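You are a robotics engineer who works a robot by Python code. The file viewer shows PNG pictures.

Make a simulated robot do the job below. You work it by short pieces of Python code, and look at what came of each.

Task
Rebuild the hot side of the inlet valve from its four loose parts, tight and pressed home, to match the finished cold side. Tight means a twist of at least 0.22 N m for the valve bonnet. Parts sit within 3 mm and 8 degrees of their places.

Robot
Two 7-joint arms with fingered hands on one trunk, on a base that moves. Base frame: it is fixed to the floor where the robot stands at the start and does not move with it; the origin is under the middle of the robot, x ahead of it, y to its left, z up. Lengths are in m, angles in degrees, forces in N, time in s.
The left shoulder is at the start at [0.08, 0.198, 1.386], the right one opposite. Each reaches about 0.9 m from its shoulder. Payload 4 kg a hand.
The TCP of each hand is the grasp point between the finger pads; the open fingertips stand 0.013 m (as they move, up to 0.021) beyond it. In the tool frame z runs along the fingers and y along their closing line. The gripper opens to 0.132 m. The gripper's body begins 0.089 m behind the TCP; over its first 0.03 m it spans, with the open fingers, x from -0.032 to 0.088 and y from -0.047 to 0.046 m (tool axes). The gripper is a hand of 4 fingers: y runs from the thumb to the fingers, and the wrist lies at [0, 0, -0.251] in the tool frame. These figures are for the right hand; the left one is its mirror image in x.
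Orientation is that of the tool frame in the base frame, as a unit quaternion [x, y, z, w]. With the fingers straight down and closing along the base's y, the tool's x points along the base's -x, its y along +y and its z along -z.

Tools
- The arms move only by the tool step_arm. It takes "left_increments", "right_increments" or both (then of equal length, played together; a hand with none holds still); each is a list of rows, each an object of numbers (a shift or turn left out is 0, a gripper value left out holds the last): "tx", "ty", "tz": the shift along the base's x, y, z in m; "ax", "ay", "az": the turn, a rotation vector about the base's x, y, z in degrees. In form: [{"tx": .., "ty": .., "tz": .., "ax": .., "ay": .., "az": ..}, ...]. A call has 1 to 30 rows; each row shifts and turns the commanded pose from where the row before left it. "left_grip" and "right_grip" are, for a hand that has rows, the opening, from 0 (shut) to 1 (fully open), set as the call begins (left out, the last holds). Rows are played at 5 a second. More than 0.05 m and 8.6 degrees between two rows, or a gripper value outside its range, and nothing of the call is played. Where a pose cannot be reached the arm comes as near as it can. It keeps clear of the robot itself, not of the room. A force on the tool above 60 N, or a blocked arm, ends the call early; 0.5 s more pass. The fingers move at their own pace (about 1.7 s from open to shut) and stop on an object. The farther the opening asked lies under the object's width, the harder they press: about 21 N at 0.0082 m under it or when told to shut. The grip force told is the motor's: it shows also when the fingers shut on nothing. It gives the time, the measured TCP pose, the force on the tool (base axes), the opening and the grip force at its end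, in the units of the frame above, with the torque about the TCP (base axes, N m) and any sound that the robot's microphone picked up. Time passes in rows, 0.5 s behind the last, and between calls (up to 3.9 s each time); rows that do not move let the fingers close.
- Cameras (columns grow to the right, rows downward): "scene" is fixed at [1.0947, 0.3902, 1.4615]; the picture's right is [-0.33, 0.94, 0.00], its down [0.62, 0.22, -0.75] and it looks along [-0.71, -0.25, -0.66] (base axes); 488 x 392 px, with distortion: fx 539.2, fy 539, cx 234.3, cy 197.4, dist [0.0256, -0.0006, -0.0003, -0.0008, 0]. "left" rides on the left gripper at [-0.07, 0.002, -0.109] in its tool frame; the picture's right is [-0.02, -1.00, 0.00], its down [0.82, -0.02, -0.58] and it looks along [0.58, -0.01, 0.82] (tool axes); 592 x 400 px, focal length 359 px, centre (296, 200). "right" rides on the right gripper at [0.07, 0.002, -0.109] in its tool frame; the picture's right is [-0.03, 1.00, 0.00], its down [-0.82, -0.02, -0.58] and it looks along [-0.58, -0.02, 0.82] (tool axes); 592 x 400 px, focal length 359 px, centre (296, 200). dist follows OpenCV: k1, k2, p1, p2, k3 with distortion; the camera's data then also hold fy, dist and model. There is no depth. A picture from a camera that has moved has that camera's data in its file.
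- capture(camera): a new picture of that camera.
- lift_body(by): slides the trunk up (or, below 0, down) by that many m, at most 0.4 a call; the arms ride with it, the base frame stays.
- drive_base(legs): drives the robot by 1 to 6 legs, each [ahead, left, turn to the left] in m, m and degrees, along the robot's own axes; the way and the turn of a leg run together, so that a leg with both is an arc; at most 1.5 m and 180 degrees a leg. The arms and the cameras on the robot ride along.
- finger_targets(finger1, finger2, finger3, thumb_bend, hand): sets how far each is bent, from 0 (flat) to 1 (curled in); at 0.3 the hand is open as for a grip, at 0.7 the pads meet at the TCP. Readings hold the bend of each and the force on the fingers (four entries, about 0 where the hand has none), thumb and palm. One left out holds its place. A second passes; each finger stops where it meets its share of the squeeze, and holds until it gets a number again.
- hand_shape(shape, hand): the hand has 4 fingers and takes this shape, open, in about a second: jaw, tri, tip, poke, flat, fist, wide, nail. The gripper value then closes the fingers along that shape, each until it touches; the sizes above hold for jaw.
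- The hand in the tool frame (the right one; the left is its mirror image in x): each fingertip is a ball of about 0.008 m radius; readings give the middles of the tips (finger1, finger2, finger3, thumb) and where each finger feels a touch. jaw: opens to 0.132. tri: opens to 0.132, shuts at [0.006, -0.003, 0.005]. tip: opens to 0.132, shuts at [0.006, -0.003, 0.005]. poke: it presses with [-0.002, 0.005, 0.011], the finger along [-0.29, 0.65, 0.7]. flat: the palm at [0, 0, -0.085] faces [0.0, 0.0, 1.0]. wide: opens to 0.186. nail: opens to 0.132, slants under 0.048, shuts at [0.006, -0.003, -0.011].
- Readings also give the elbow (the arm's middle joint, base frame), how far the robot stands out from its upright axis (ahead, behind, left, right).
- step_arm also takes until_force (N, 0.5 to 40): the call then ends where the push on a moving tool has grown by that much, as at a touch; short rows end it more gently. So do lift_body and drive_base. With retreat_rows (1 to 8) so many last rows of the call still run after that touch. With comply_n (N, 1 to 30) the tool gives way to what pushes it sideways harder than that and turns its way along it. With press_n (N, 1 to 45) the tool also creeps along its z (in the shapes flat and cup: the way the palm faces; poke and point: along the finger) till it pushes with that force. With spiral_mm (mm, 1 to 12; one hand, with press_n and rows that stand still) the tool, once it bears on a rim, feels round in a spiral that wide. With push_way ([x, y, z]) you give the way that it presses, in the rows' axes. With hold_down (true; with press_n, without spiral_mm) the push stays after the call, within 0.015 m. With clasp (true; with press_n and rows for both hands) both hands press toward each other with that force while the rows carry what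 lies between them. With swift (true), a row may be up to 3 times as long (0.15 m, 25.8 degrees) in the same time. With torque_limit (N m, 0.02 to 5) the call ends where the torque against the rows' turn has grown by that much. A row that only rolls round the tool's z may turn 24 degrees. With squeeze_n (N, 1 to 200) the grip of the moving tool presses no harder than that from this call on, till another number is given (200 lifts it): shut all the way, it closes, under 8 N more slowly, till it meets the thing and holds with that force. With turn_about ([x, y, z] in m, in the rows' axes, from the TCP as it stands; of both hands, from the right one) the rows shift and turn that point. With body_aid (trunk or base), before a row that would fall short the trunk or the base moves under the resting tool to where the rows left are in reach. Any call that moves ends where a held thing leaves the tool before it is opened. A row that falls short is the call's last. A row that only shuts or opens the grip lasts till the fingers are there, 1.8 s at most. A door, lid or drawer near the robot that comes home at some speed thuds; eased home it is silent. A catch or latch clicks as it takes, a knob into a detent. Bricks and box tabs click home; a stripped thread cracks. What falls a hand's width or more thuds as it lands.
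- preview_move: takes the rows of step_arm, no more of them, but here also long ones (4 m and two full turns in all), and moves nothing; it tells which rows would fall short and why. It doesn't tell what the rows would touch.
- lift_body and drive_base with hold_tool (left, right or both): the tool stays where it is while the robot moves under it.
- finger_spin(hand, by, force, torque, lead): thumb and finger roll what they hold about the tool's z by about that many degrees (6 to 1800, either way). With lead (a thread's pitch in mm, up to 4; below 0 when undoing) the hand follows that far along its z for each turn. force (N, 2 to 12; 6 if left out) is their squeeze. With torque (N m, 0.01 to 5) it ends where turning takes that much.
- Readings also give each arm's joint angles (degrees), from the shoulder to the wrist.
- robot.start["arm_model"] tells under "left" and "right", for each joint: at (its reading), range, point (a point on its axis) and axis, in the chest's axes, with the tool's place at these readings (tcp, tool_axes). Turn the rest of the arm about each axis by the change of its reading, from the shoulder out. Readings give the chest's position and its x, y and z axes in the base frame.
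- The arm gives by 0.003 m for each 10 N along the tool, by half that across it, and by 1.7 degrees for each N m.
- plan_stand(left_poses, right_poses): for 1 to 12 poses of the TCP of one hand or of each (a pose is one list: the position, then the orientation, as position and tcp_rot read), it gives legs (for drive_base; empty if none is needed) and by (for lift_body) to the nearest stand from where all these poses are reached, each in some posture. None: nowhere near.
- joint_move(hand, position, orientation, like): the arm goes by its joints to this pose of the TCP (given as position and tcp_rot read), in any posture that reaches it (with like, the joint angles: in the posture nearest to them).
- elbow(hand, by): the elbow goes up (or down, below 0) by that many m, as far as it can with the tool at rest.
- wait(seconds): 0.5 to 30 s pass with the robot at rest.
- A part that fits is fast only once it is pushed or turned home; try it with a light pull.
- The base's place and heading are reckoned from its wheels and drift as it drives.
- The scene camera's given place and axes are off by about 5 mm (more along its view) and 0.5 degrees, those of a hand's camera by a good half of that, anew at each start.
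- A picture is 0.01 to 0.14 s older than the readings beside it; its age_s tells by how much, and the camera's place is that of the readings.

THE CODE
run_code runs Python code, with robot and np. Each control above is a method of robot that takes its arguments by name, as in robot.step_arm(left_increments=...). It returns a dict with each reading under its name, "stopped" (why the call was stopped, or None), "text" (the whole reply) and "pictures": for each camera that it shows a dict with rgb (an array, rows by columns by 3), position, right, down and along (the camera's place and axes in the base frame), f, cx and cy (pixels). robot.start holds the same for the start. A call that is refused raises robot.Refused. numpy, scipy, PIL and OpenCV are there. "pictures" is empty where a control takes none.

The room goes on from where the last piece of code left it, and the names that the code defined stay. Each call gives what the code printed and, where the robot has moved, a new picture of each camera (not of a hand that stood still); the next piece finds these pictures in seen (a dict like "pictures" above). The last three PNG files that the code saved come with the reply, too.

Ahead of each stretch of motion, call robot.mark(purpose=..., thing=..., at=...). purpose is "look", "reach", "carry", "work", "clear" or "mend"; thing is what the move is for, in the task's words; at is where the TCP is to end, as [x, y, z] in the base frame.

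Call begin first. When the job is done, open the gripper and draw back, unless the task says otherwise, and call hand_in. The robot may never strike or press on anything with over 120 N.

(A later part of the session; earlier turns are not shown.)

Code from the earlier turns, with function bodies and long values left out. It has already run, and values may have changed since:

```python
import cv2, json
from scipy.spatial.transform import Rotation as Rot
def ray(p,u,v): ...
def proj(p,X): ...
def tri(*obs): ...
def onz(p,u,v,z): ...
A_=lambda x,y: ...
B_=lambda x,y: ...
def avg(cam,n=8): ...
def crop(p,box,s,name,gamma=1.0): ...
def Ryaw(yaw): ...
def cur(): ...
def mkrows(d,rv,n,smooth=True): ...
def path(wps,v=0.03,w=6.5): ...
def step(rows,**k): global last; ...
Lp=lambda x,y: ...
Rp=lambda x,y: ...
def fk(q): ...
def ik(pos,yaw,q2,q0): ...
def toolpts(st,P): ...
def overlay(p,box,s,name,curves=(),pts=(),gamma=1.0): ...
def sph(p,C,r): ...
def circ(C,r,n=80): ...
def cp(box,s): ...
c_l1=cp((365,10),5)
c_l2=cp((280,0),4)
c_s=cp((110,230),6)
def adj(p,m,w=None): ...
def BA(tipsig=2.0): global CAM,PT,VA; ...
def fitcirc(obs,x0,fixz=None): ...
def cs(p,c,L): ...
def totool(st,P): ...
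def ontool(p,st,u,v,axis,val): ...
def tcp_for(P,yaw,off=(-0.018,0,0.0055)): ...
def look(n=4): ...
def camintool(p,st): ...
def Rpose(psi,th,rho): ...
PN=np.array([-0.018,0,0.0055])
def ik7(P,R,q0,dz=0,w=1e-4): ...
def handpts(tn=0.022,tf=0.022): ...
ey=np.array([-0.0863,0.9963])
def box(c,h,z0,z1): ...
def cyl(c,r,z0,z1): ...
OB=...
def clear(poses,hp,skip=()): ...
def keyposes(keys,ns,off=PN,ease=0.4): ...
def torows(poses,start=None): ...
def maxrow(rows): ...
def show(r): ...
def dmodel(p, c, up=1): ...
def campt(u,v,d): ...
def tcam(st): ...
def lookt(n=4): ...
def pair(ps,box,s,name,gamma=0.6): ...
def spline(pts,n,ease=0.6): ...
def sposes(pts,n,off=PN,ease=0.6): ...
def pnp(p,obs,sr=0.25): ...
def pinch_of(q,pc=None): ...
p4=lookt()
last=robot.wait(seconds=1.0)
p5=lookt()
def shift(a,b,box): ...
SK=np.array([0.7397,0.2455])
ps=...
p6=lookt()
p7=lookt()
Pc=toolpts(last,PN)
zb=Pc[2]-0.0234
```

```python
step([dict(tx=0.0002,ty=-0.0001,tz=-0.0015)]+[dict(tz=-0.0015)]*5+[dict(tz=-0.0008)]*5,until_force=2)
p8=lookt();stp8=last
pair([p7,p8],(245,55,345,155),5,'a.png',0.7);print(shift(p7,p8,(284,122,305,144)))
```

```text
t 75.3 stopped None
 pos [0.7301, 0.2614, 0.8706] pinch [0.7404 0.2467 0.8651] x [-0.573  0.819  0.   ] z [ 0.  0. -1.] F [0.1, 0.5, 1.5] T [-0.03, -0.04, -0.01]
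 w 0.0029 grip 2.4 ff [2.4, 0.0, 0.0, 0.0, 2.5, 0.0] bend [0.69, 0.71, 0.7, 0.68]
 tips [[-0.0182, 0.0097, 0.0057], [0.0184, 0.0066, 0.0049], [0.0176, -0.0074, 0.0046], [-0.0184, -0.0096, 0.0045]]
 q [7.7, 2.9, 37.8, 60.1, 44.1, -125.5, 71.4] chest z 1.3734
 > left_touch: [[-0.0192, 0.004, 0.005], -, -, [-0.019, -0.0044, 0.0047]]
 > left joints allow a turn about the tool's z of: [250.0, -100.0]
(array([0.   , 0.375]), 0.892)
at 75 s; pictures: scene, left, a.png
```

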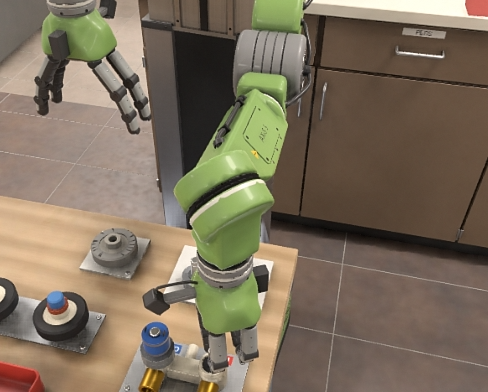

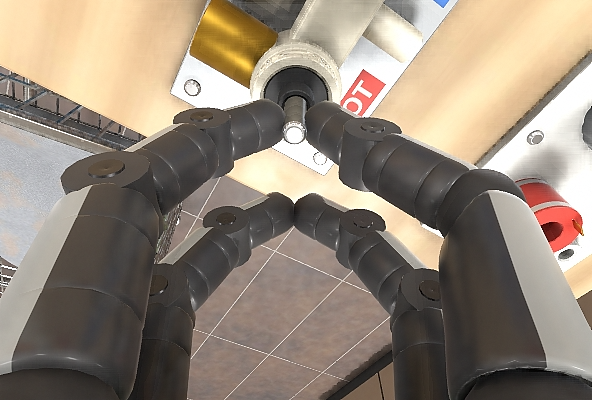

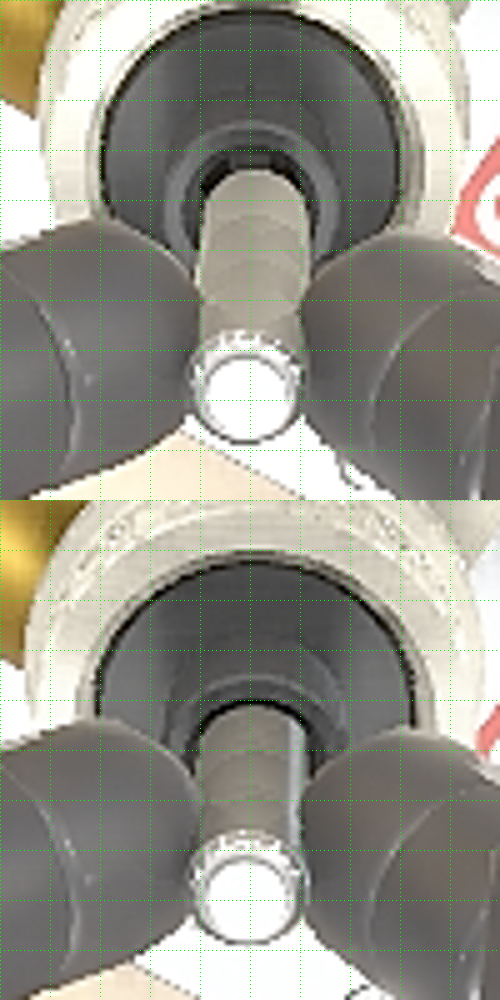

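```python
robot.mark(purpose="clear",thing="plunger",at=[0.73,0.261,0.9])
step([dict(),dict(),dict(),dict(tz=0.004),dict(tz=0.009),dict(tz=0.01),dict(tz=0.006)],left_grip=0.33,squeeze_n=200)
p9=lookt();stp9=last
overlay(p9,(245,35,345,135),9,'a.png',cs(p9,[0.7404,0.2462],[(0.8731,0.004),(0.8515,0.0068),(0.842,0.0125)]),gamma=0.7)
B=PT['bon'];LB=[(0.804,0.022),(0.821,0.022),(0.821,0.0105),(0.823,0.0105),(0.823,0.0063),(0.8568,0.0063)]
overlay(VA['l1'],(480,40,580,125),10,'b.png',cs(VA['l1'],B,LB),gamma=1)
overlay(VA['sc'],(175,250,218,298),20,'c.png',cs(VA['sc'],B,LB),gamma=1)
```

```text
t 78.1 stopped None
 pos [0.7299, 0.2602, 0.8999] pinch [0.7402 0.2454 0.8944] x [-0.572  0.82   0.001] z [ 0.001  0.002 -1.   ] F [0.6, -1.0, 0.2] T [-0.01, 0.02, 0.02]
 w 0.0439 grip 0.0 ff [0.0, 0.0, 0.1, 0.0, 0.0, 0.0] bend [0.57, 0.57, 0.57, 0.57]
 tips [[-0.0176, 0.03, 0.0053], [0.0177, 0.0295, 0.0051], [0.0179, -0.0286, 0.0051], [-0.0178, -0.0299, 0.0046]]
 q [7.8, 1.3, 43.0, 60.2, 48.1, -131.8, 75.2] chest z 1.3733
 > left joints allow a turn about the tool's z of: [250.0, -100.0]
at 78 s; pictures: scene, left, a.png, b.png, c.png
```

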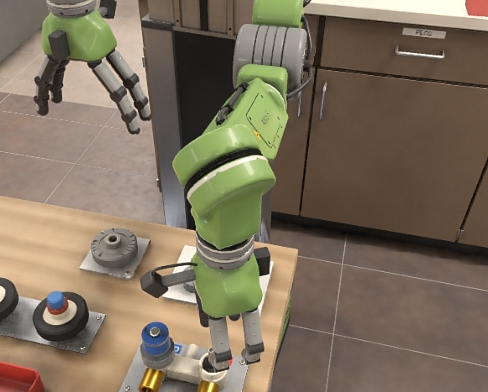

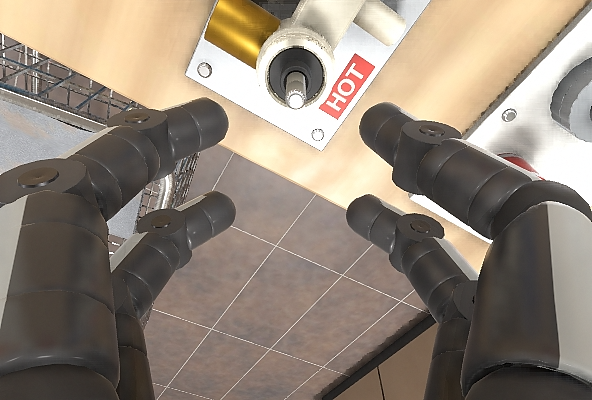

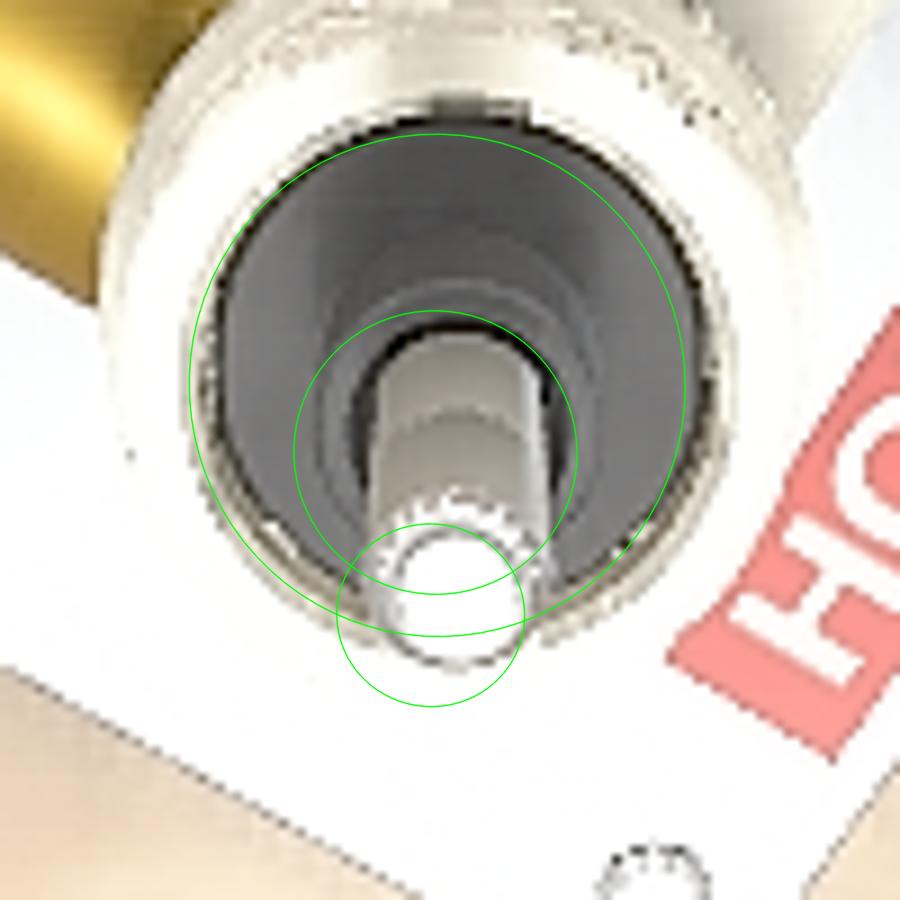

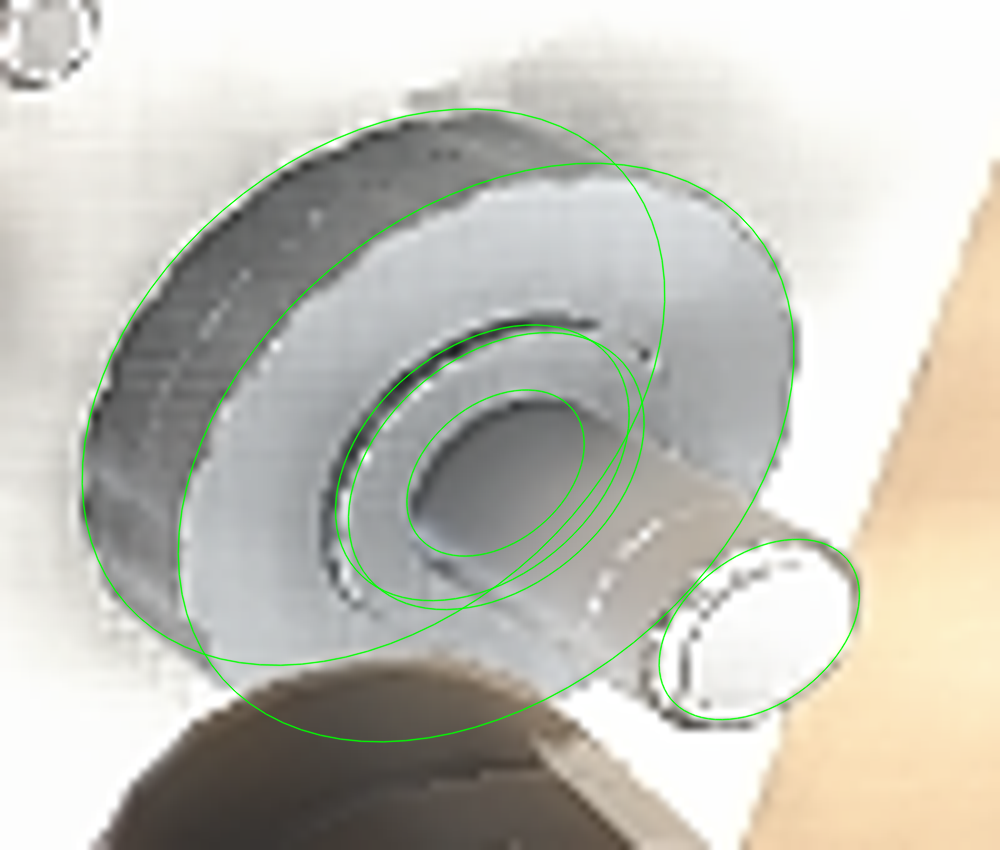

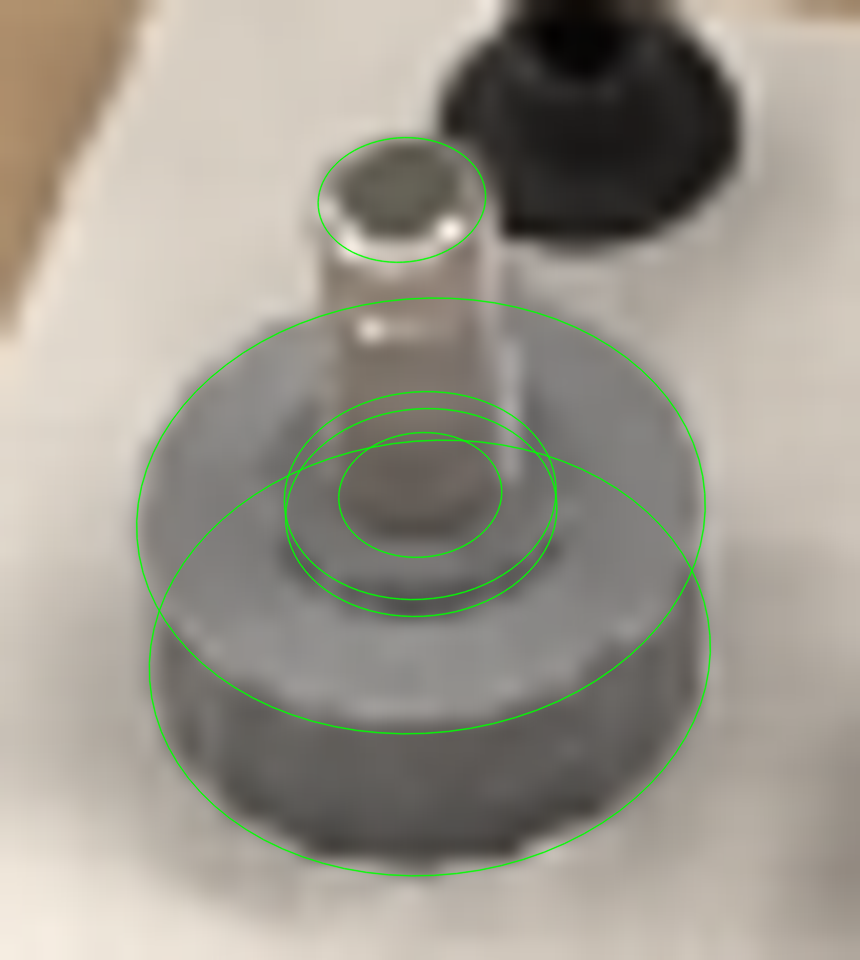

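```python
K,_=tri((VA['l1'],*c_l1(408,424)),(VA['l2'],*c_l2(384,177)),(VA['sc'],*c_s(760,296)));print('coil top',K,_)
LK=[(0.804,0.0175),(K[2],0.0175),(K[2],0.0075)]
overlay(VA['l2'],(335,0,415,80),11,'a.png',cs(VA['l2'],K,LK))
OB['coil']=cyl(K,0.018,0.8,0.8335);OB['term']=cyl(K,0.0135,0.8,0.841);del OB['plg']
HH=np.array([0.7400,0.2453]);CC=HH-0.075*ey
OB['cold']=cyl(CC,0.018,0.8,0.885);OB['coldb']=cyl(CC,0.022,0.8,0.853);OB['cterm']=cyl(CC,0.0135,0.8,0.893)
for yaw in (-45,-55,-65,-75,-85):
    print(yaw,clear([(np.array([B[0],B[1],0.8225]),Ryaw(yaw))],handpts(0.030,0.030),skip=('bon','tube','tray','table'))[:1])
for yaw in (-15,-25,-30,-35,-40,-45,-85):
    print(yaw,[clear([(np.array([*HH,z]),Ryaw(yaw))],handpts(t,t),skip=('hot','hotb','bridge','brass','nip'))[0][:2] for z,t in ((0.8505,0.023),(0.8505,0.027),(0.858,0.023),(0.858,0.027))])
```

```text
coil top [0.5909 0.2266 0.8329] [0.0001, 0.0002, 0.0002]
-45 [(0.0038, 'coil', 0, [0.018, 0.042, -0.014])]
-55 [(0.011, 'coil', 0, [0.018, 0.04, -0.01])]
-65 [(0.0174, 'coil', 0, [0.018, 0.03, 0.006])]
-75 [(0.0232, 'coil', 0, [0.018, 0.03, 0.006])]
-85 [(0.0293, 'coil', 0, [0.018, 0.03, 0.006])]
-15 [(-0.0012, 'cold'), (-0.0024, 'cold'), (0.0011, 'cold'), (-0.0005, 'cold')]
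-25 [(0.0001, 'cold'), (-0.001, 'cold'), (0.0018, 'cold'), (0.0005, 'cold')]
-30 [(0.002, 'cold'), (0.0011, 'cold'), (0.0034, 'cold'), (0.0023, 'cold')]
-35 [(0.0046, 'cold'), (0.004, 'cold'), (0.0057, 'cold'), (0.0049, 'cold')]
-40 [(0.0077, 'cold'), (0.0073, 'cold'), (0.0085, 'cold'), (0.008, 'cold')]
-45 [(0.0111, 'cold'), (0.0109, 'coldb'), (0.0117, 'cold'), (0.0115, 'cold')]
-85 [(0.0297, 'plate'), (0.0297, 'plate'), (0.0314, 'coldb'), (0.033, 'coldb')]
at 78 s; pictures: a.png
```

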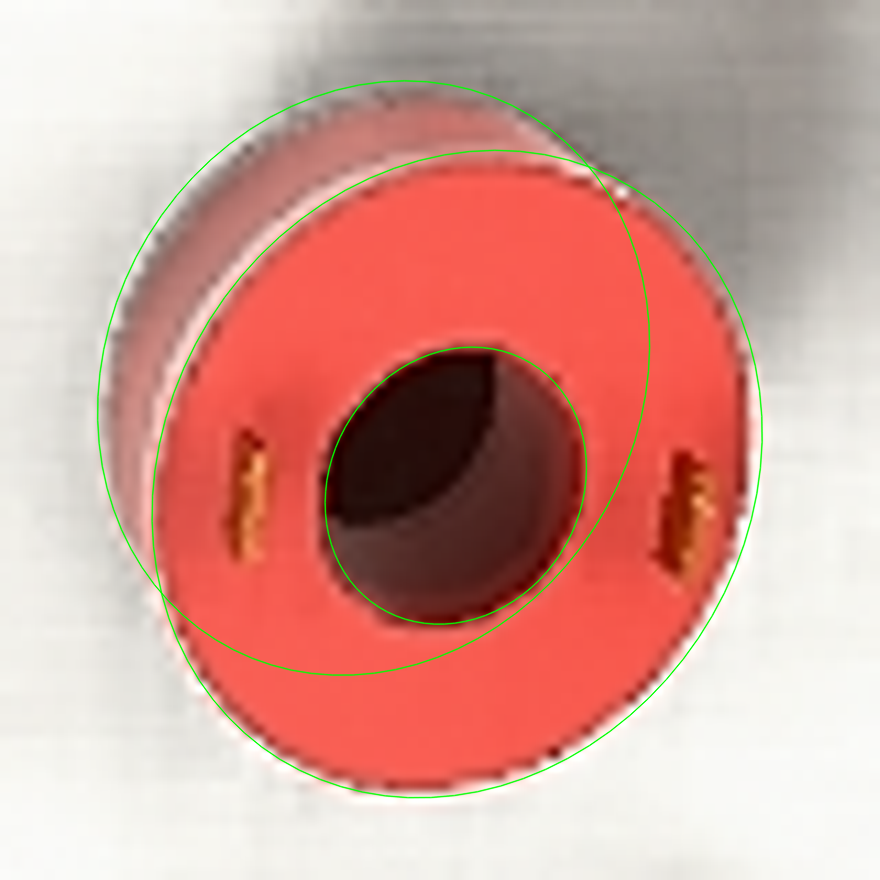

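```python
O=np.zeros(3)
robot.mark(purpose="reach",thing="valve bonnet",at=[0.595,0.161,0.8235])
p,_=cur()
ps=sposes([[*p,-55],[0.67,0.215,0.897,-55],[0.612,0.173,0.888,-55],[B[0],B[1],0.865,-55],[B[0],B[1],0.8235,-55]],17,off=O)
print(maxrow(torows(ps)),clear(ps,handpts(0.03,0.03)))
step(torows(ps))
b1=lookt();stb1=last
LB=[(0.806,0.0215),(0.8235,0.0215),(0.826,0.011),(0.8588,0.0063)]
overlay(b1,(190,60,400,290),4,'a.png',cs(b1,cur()[0],LB),gamma=0.8)
```

```text
(np.float64(0.017649398055393027), np.float64(0.17153040641303757)) [(0.0037, 'tray', 16, [-0.018, 0.03, 0.006]), (0.005, 'bon', 16, [-0.018, 0.03, 0.006]), (0.0077, 'table', 16, [-0.018, 0.03, 0.006]), (0.011, 'coil', 16, [0.018, 0.04, -0.01])]
t 81.9 stopped None
 pos [0.5948, 0.161, 0.8219] pinch [0.6052 0.1463 0.8164] x [-0.578  0.816  0.003] z [-0.001  0.003 -1.   ] F [0.2, -0.2, -0.2] T [-0.01, 0.0, 0.02]
 w 0.0439 grip 0.0 ff [0.0, 0.1, 0.0, 0.0, 0.1, 0.0] bend [0.57, 0.57, 0.57, 0.57]
 tips [[-0.0176, 0.03, 0.0053], [0.0177, 0.0295, 0.0051], [0.0179, -0.0286, 0.0051], [-0.0178, -0.0299, 0.0046]]
 q [-7.0, -26.3, 43.0, 80.5, 41.0, -120.3, 83.4] chest z 1.3727
 > left joints allow a turn about the tool's z of: [260.0, -90.0]
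at 82 s; pictures: scene, left, a.png
```

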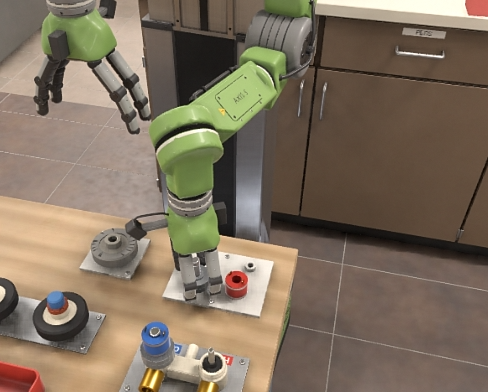

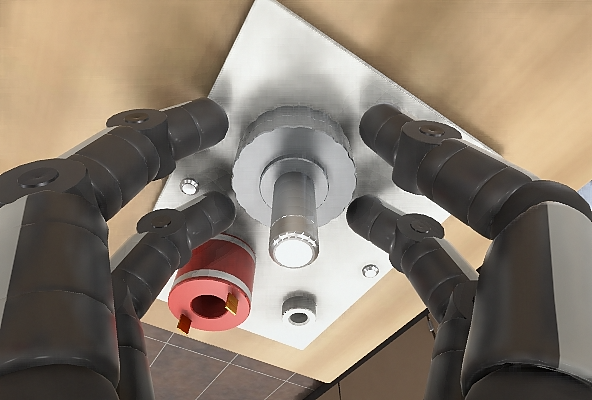

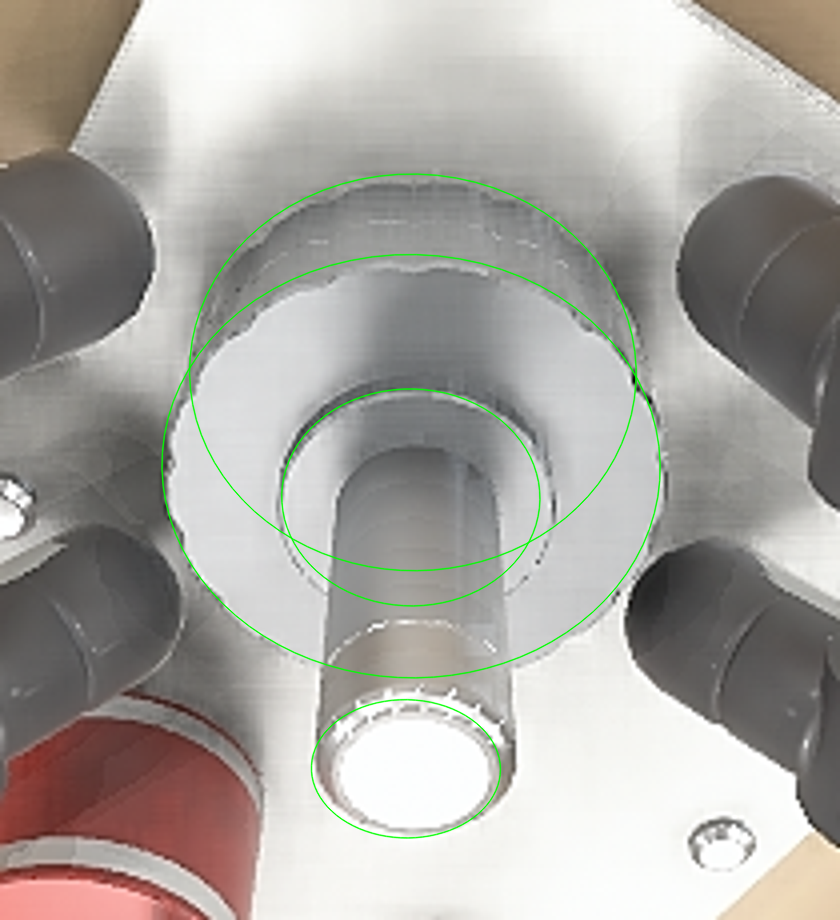

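```python
step([dict()],left_grip=0.12,squeeze_n=12)
b2=lookt();stb2=last
overlay(b2,(190,60,400,290),4,'a.png',cs(b2,cur()[0],LB),gamma=0.8)
```

```text
t 83.1 stopped None
 pos [0.5947, 0.161, 0.822] pinch [0.6051 0.1463 0.8165] x [-0.578  0.816  0.001] z [ 0.001  0.002 -1.   ] F [0.1, -0.2, -1.1] T [-0.02, 0.0, 0.01]
 w 0.0278 grip 11.7 ff [8.7, 9.3, 9.1, 0.1, 8.6, 0.0] bend [0.64, 0.63, 0.63, 0.62]
 tips [[-0.0187, 0.0191, 0.0039], [0.0177, 0.0189, 0.0036], [0.0172, -0.0201, 0.0037], [-0.019, -0.0186, 0.0043]]
 q [-7.0, -26.3, 43.0, 80.6, 41.0, -120.3, 83.4] chest z 1.3727
 > left_mean force: [-0.06, -0.13, 0.13]
 > left_touch: [[-0.0145, 0.015, 0.0055], [0.0148, 0.0148, 0.0049], [0.0138, -0.0169, 0.0038], [-0.0154, -0.0155, 0.0045]]
 > left joints allow a turn about the tool's z of: [260.0, -90.0]
at 83 s; pictures: scene, left, a.png
```

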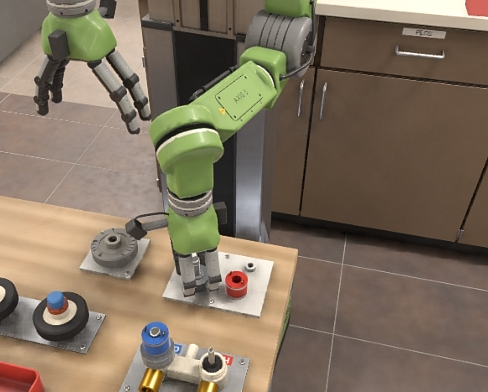

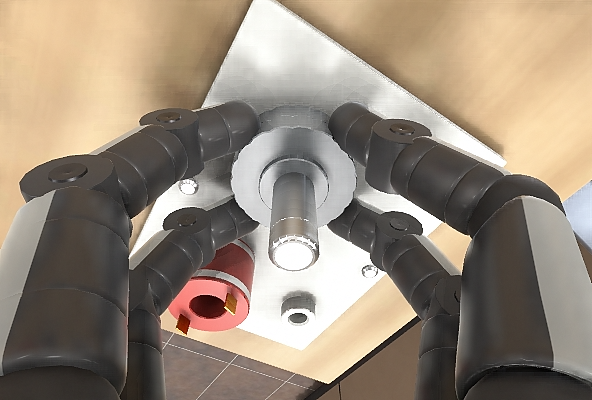

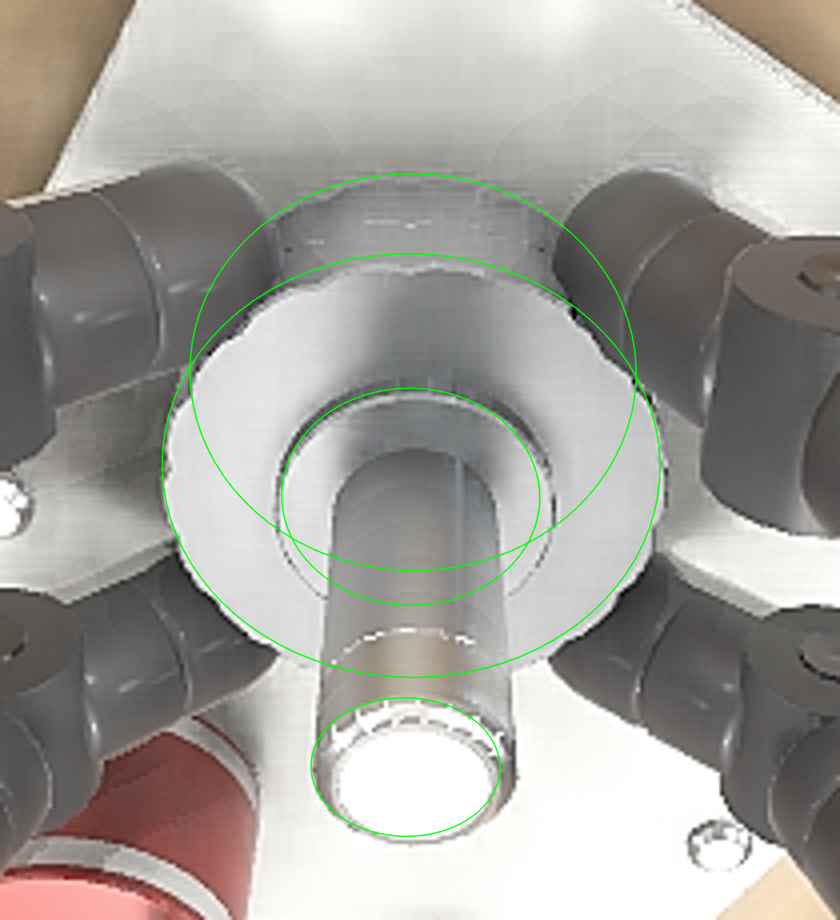

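```python
robot.mark(purpose="carry",thing="valve bonnet",at=[0.74,0.2453,0.86])
p,_=cur()
ps=sposes([[*p,-55],[p[0],p[1],0.845,-55],[0.612,0.175,0.882,-53],[0.67,0.218,0.902,-46],[0.725,0.24,0.901,-39],[*HH,0.896,-38]],20,off=O)
bonpts=np.array([[0.0175*np.cos(a),0.0175*np.sin(a),0.012,0.004] for a in np.linspace(0,6.28,13)])
print(maxrow(torows(ps)),clear(ps[3:],np.r_[handpts(0.02,0.02),bonpts],skip=('bon','tube')))
step(torows(ps))
b3=lookt();stb3=last;sb=adj(avg('scene',12),CAM[2])
LN=[(0.8431,0.017),(0.8431,0.0135),(0.832,0.019)]
overlay(b3,(210,30,380,280),4,'a.png',cs(b3,cur()[0],LN),gamma=1.2)
overlay(b3,(240,55,350,130),9,'b.png',cs(b3,cur()[0],LN),gamma=2)
overlay(sb,(180,315,250,392),12,'c.png',gamma=1)
print(shift(b2,b3,(270,232,320,272)))
```

```text
(np.float64(0.015289071460089471), np.float64(1.663295320291999)) [(0.0178, 'coil', 0, [0.018, 0.02, 0.006]), (0.0191, 'term', 0, [0.018, 0.023, 0.003]), (0.0201, 'cold', 16, [-0.018, -0.028, -0.004]), (0.0201, 'cterm', 16, [-0.018, -0.033, -0.01])]
t 87.6 stopped None
 pos [0.7414, 0.2465, 0.897] pinch [0.7556 0.2354 0.8915] x [-0.788  0.616  0.   ] z [ 0.  0. -1.] F [-0.1, -0.9, -0.4] T [0.03, 0.0, 0.01]
 w 0.0278 grip 11.5 ff [9.3, 10.3, 9.9, 0.0, 9.1, 0.1] bend [0.64, 0.64, 0.63, 0.62]
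 tips [[-0.0187, 0.0191, 0.0039], [0.0177, 0.0189, 0.0036], [0.0172, -0.0201, 0.0037], [-0.019, -0.0186, 0.0043]]
 q [5.8, 2.6, 44.1, 56.3, 46.5, -129.1, 92.5] chest z 1.3726
 > left_touch: [[-0.0132, 0.0159, 0.0054], [0.0146, 0.0149, 0.0044], [0.0142, -0.0169, 0.0045], [-0.0158, -0.0154, 0.005]]
 > left joints allow a turn about the tool's z of: [270.0, -80.0]
(array([ 0.   , -1.625]), 0.721)
at 88 s; pictures: scene, left, a.png, b.png, c.png
```

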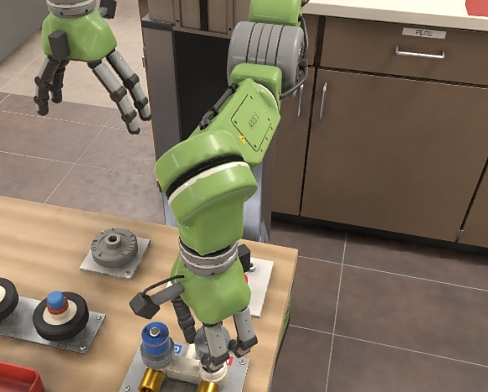

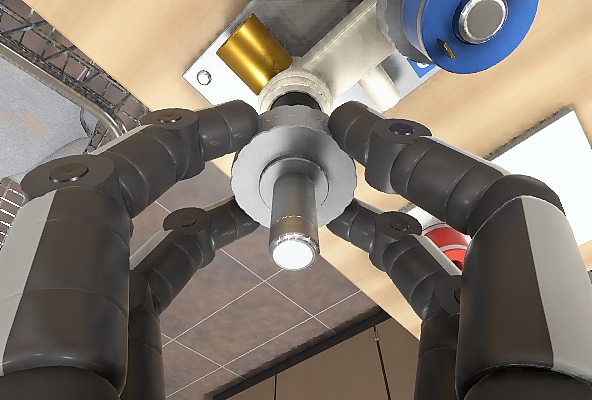

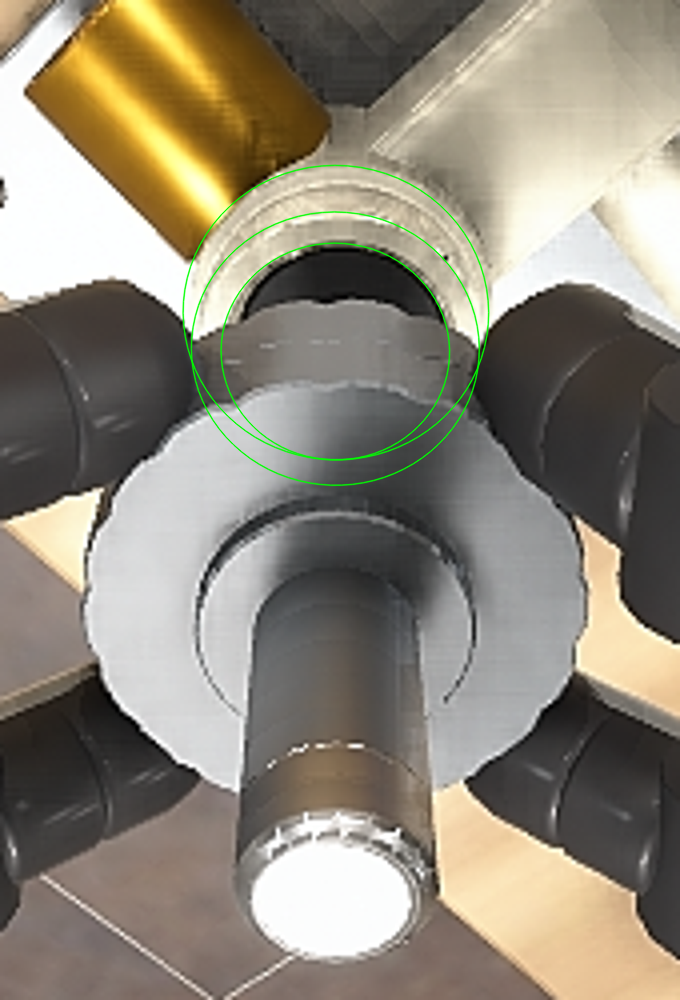

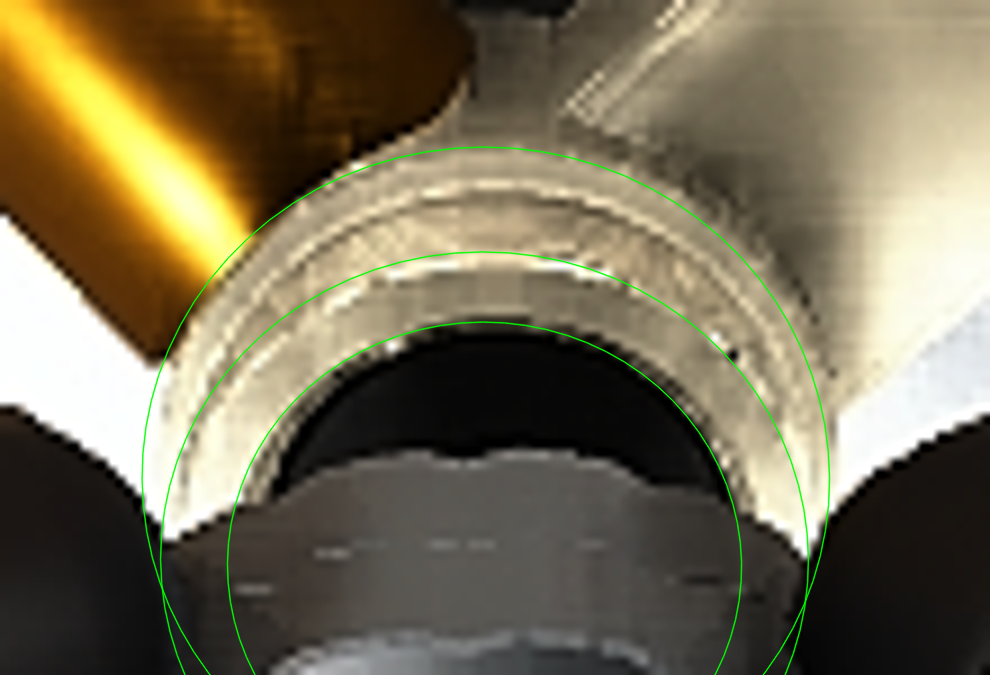

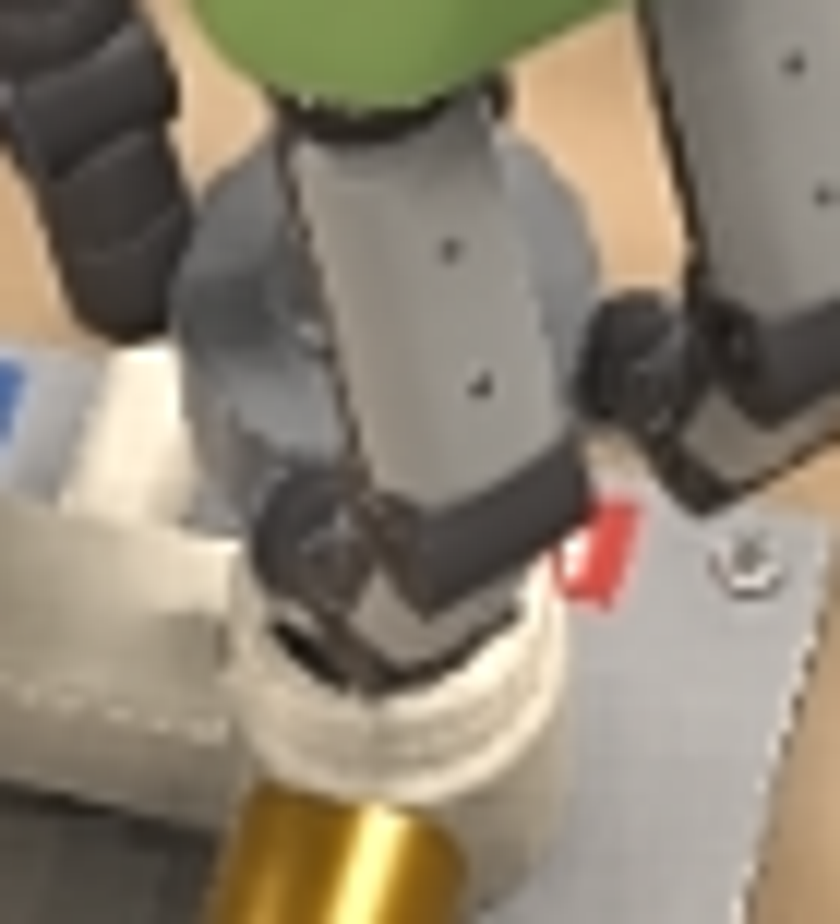

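```python
rows=[dict(tz=-0.003,ty=-0.0004),dict(tz=-0.004,ty=-0.0003),dict(tz=-0.004),dict(tz=-0.004)]+[dict(tz=-0.002)]*9
step(rows,until_force=2.5)
b4=lookt();stb4=last;sb=adj(avg('scene',12),CAM[2])
overlay(b4,(210,30,380,280),4,'a.png',cs(b4,cur()[0],LN),gamma=1.2)
overlay(sb,(180,315,250,392),12,'c.png',gamma=1)
```

```text
t 90.7 stopped None
 pos [0.741, 0.2446, 0.864] pinch [0.7552 0.2335 0.8585] x [-0.788  0.616  0.   ] z [ 0.  0. -1.] F [0.1, 1.0, 0.5] T [0.0, 0.01, -0.02]
 w 0.0279 grip 12.1 ff [9.6, 10.8, 10.5, 0.0, 9.9, 0.0] bend [0.64, 0.64, 0.63, 0.62]
 tips [[-0.0187, 0.0191, 0.0039], [0.0177, 0.0189, 0.0036], [0.0172, -0.0201, 0.0037], [-0.019, -0.0186, 0.0043]]
 q [5.7, 4.1, 39.0, 55.2, 41.9, -121.7, 88.1] chest z 1.3726
 > left_touch: [[-0.0144, 0.0159, 0.005], [0.0156, 0.0146, 0.0041], [0.0142, -0.0169, 0.0035], [-0.0164, -0.0151, 0.0038]]
 > left joints allow a turn about the tool's z of: [260.0, -90.0]
at 91 s; pictures: scene, left, a.png, c.png
```

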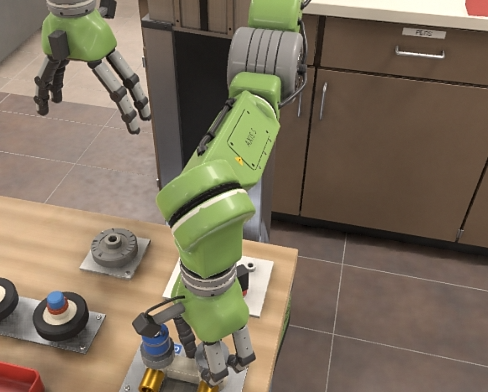

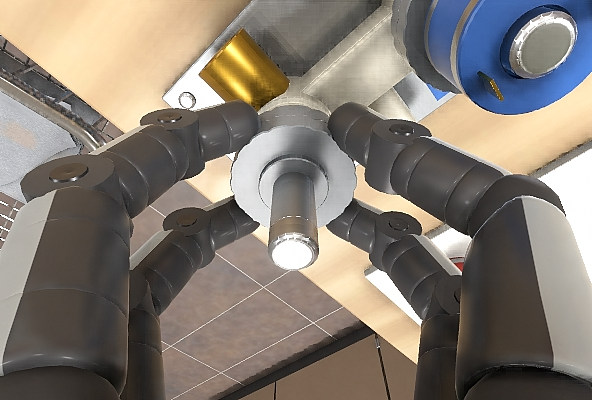

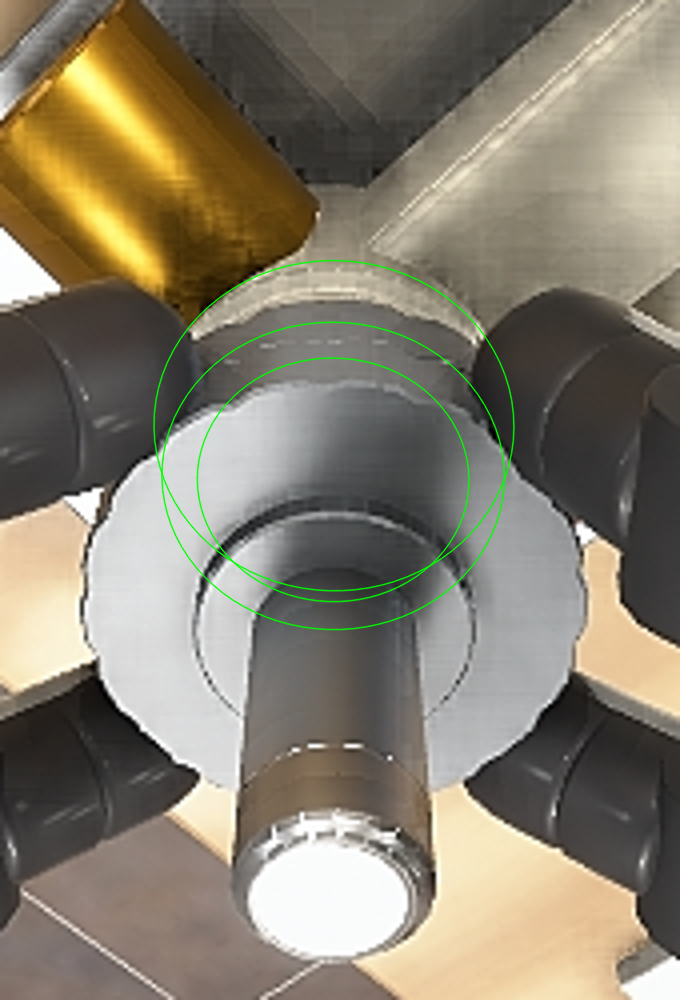

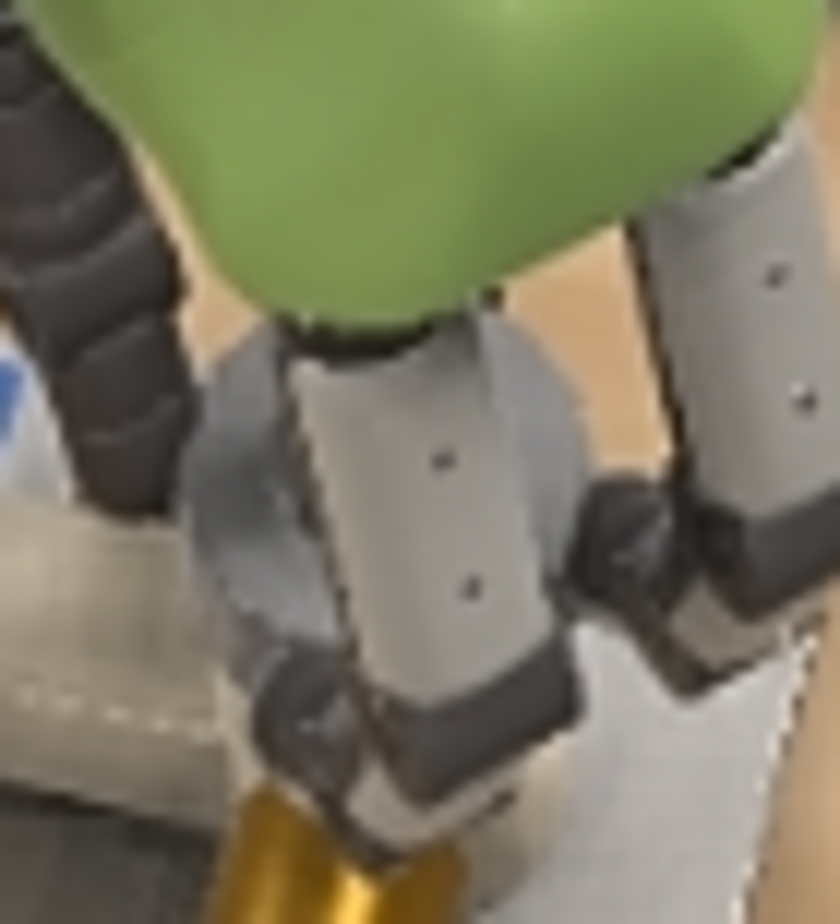

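```python
step([dict(tz=-0.001)]*15,until_force=3)
b5=lookt();stb5=last
overlay(b5,(210,30,380,280),4,'a.png',cs(b5,cur()[0],LN),gamma=1.2)
print(shift(b4,b5,(270,232,320,272)))
```

```text
t 93.0 stopped stopped in row 9 (left hand): the force on the tool changed by as much as was asked; the commanded pose now lies on the row's line, as far along as the tool got
 pos [0.7388, 0.243, 0.8562] pinch [0.7529 0.2319 0.8507] x [-0.786  0.618  0.001] z [-0.003 -0.001 -1.   ] F [1.2, 0.3, -0.6] T [-0.02, -0.02, -0.01]
 w 0.0265 grip 11.7 ff [10.0, 10.3, 10.9, 0.0, 10.2, 0.0] bend [0.64, 0.63, 0.63, 0.62]
 tips [[-0.0179, 0.0197, 0.0047], [0.0176, 0.0202, 0.0039], [0.0172, -0.0201, 0.0037], [-0.019, -0.0186, 0.0043]]
 q [5.7, 4.5, 37.9, 54.9, 41.0, -120.0, 87.1] chest z 1.3726
 > left_touch: [[-0.0143, 0.0162, 0.0039], [0.0148, 0.0155, 0.0048], [0.0147, -0.0167, 0.004], [-0.0155, -0.0153, 0.0054]]
 > left joints allow a turn about the tool's z of: [260.0, -90.0]
(array([-1.125, -1.125]), 0.97)
at 93 s; pictures: scene, left, a.png
```

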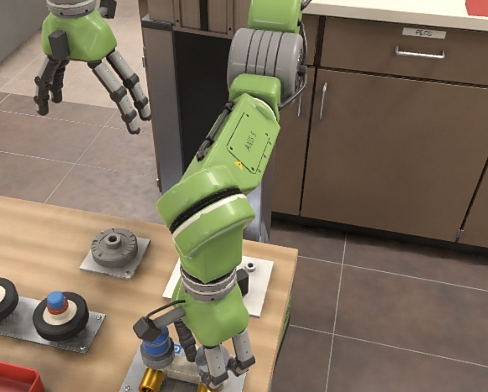

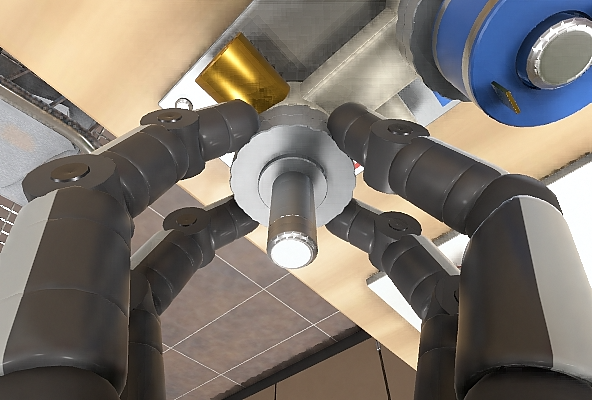

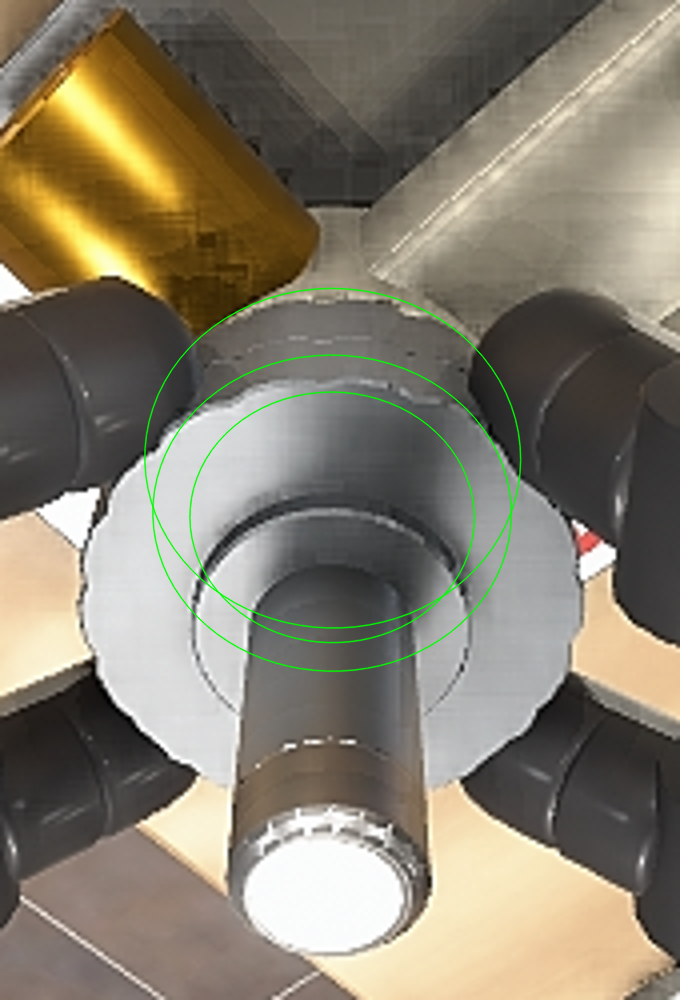

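```python
robot.mark(purpose="work",thing="valve bonnet",at=[0.74,0.2445,0.85])
def yawof(st):
    x=Rot.from_quat(st['left_tcp_rot']).apply([-1,0,0]);return np.degrees(np.arctan2(x[1],x[0]))
step([dict()]*2+[dict(az=-95/8)]*8,press_n=4,torque_limit=0.15)
print('yaw',yawof(last))
b6=lookt();stb6=last;sb=adj(avg('scene',12),CAM[2])
overlay(b6,(210,30,380,280),4,'a.png',cs(b6,cur()[0],LN[2:]),gamma=1.2)
overlay(sb,(130,300,250,392),8,'c.png',gamma=1)
```

```text
t 95.5 stopped None
 pos [0.7385, 0.2449, 0.8546] pinch [0.7263 0.2317 0.8491] x [0.678 0.735 0.001] z [ 0.003 -0.001 -1.   ] F [-0.8, -3.1, 2.3] T [0.01, 0.01, 0.02]
 w 0.0275 grip 11.9 ff [11.2, 11.1, 10.3, 0.0, 11.3, 0.0] bend [0.64, 0.64, 0.63, 0.62]
 tips [[-0.0179, 0.0195, 0.0048], [0.0183, 0.0195, 0.004], [0.0172, -0.0201, 0.0037], [-0.019, -0.0186, 0.0043]]
 q [5.8, 7.3, 30.5, 61.0, 42.4, -122.3, -6.3] chest z 1.3725
 > left_touch: [[-0.0151, 0.0151, 0.0054], [0.0155, 0.0153, 0.0038], [0.013, -0.0168, 0.0043], [-0.0152, -0.015, 0.0045]]
 > left joints allow a turn about the tool's z of: [170.0, -180.0]
yaw -132.7149189429215
at 95 s; pictures: scene, left, a.png, c.png
```

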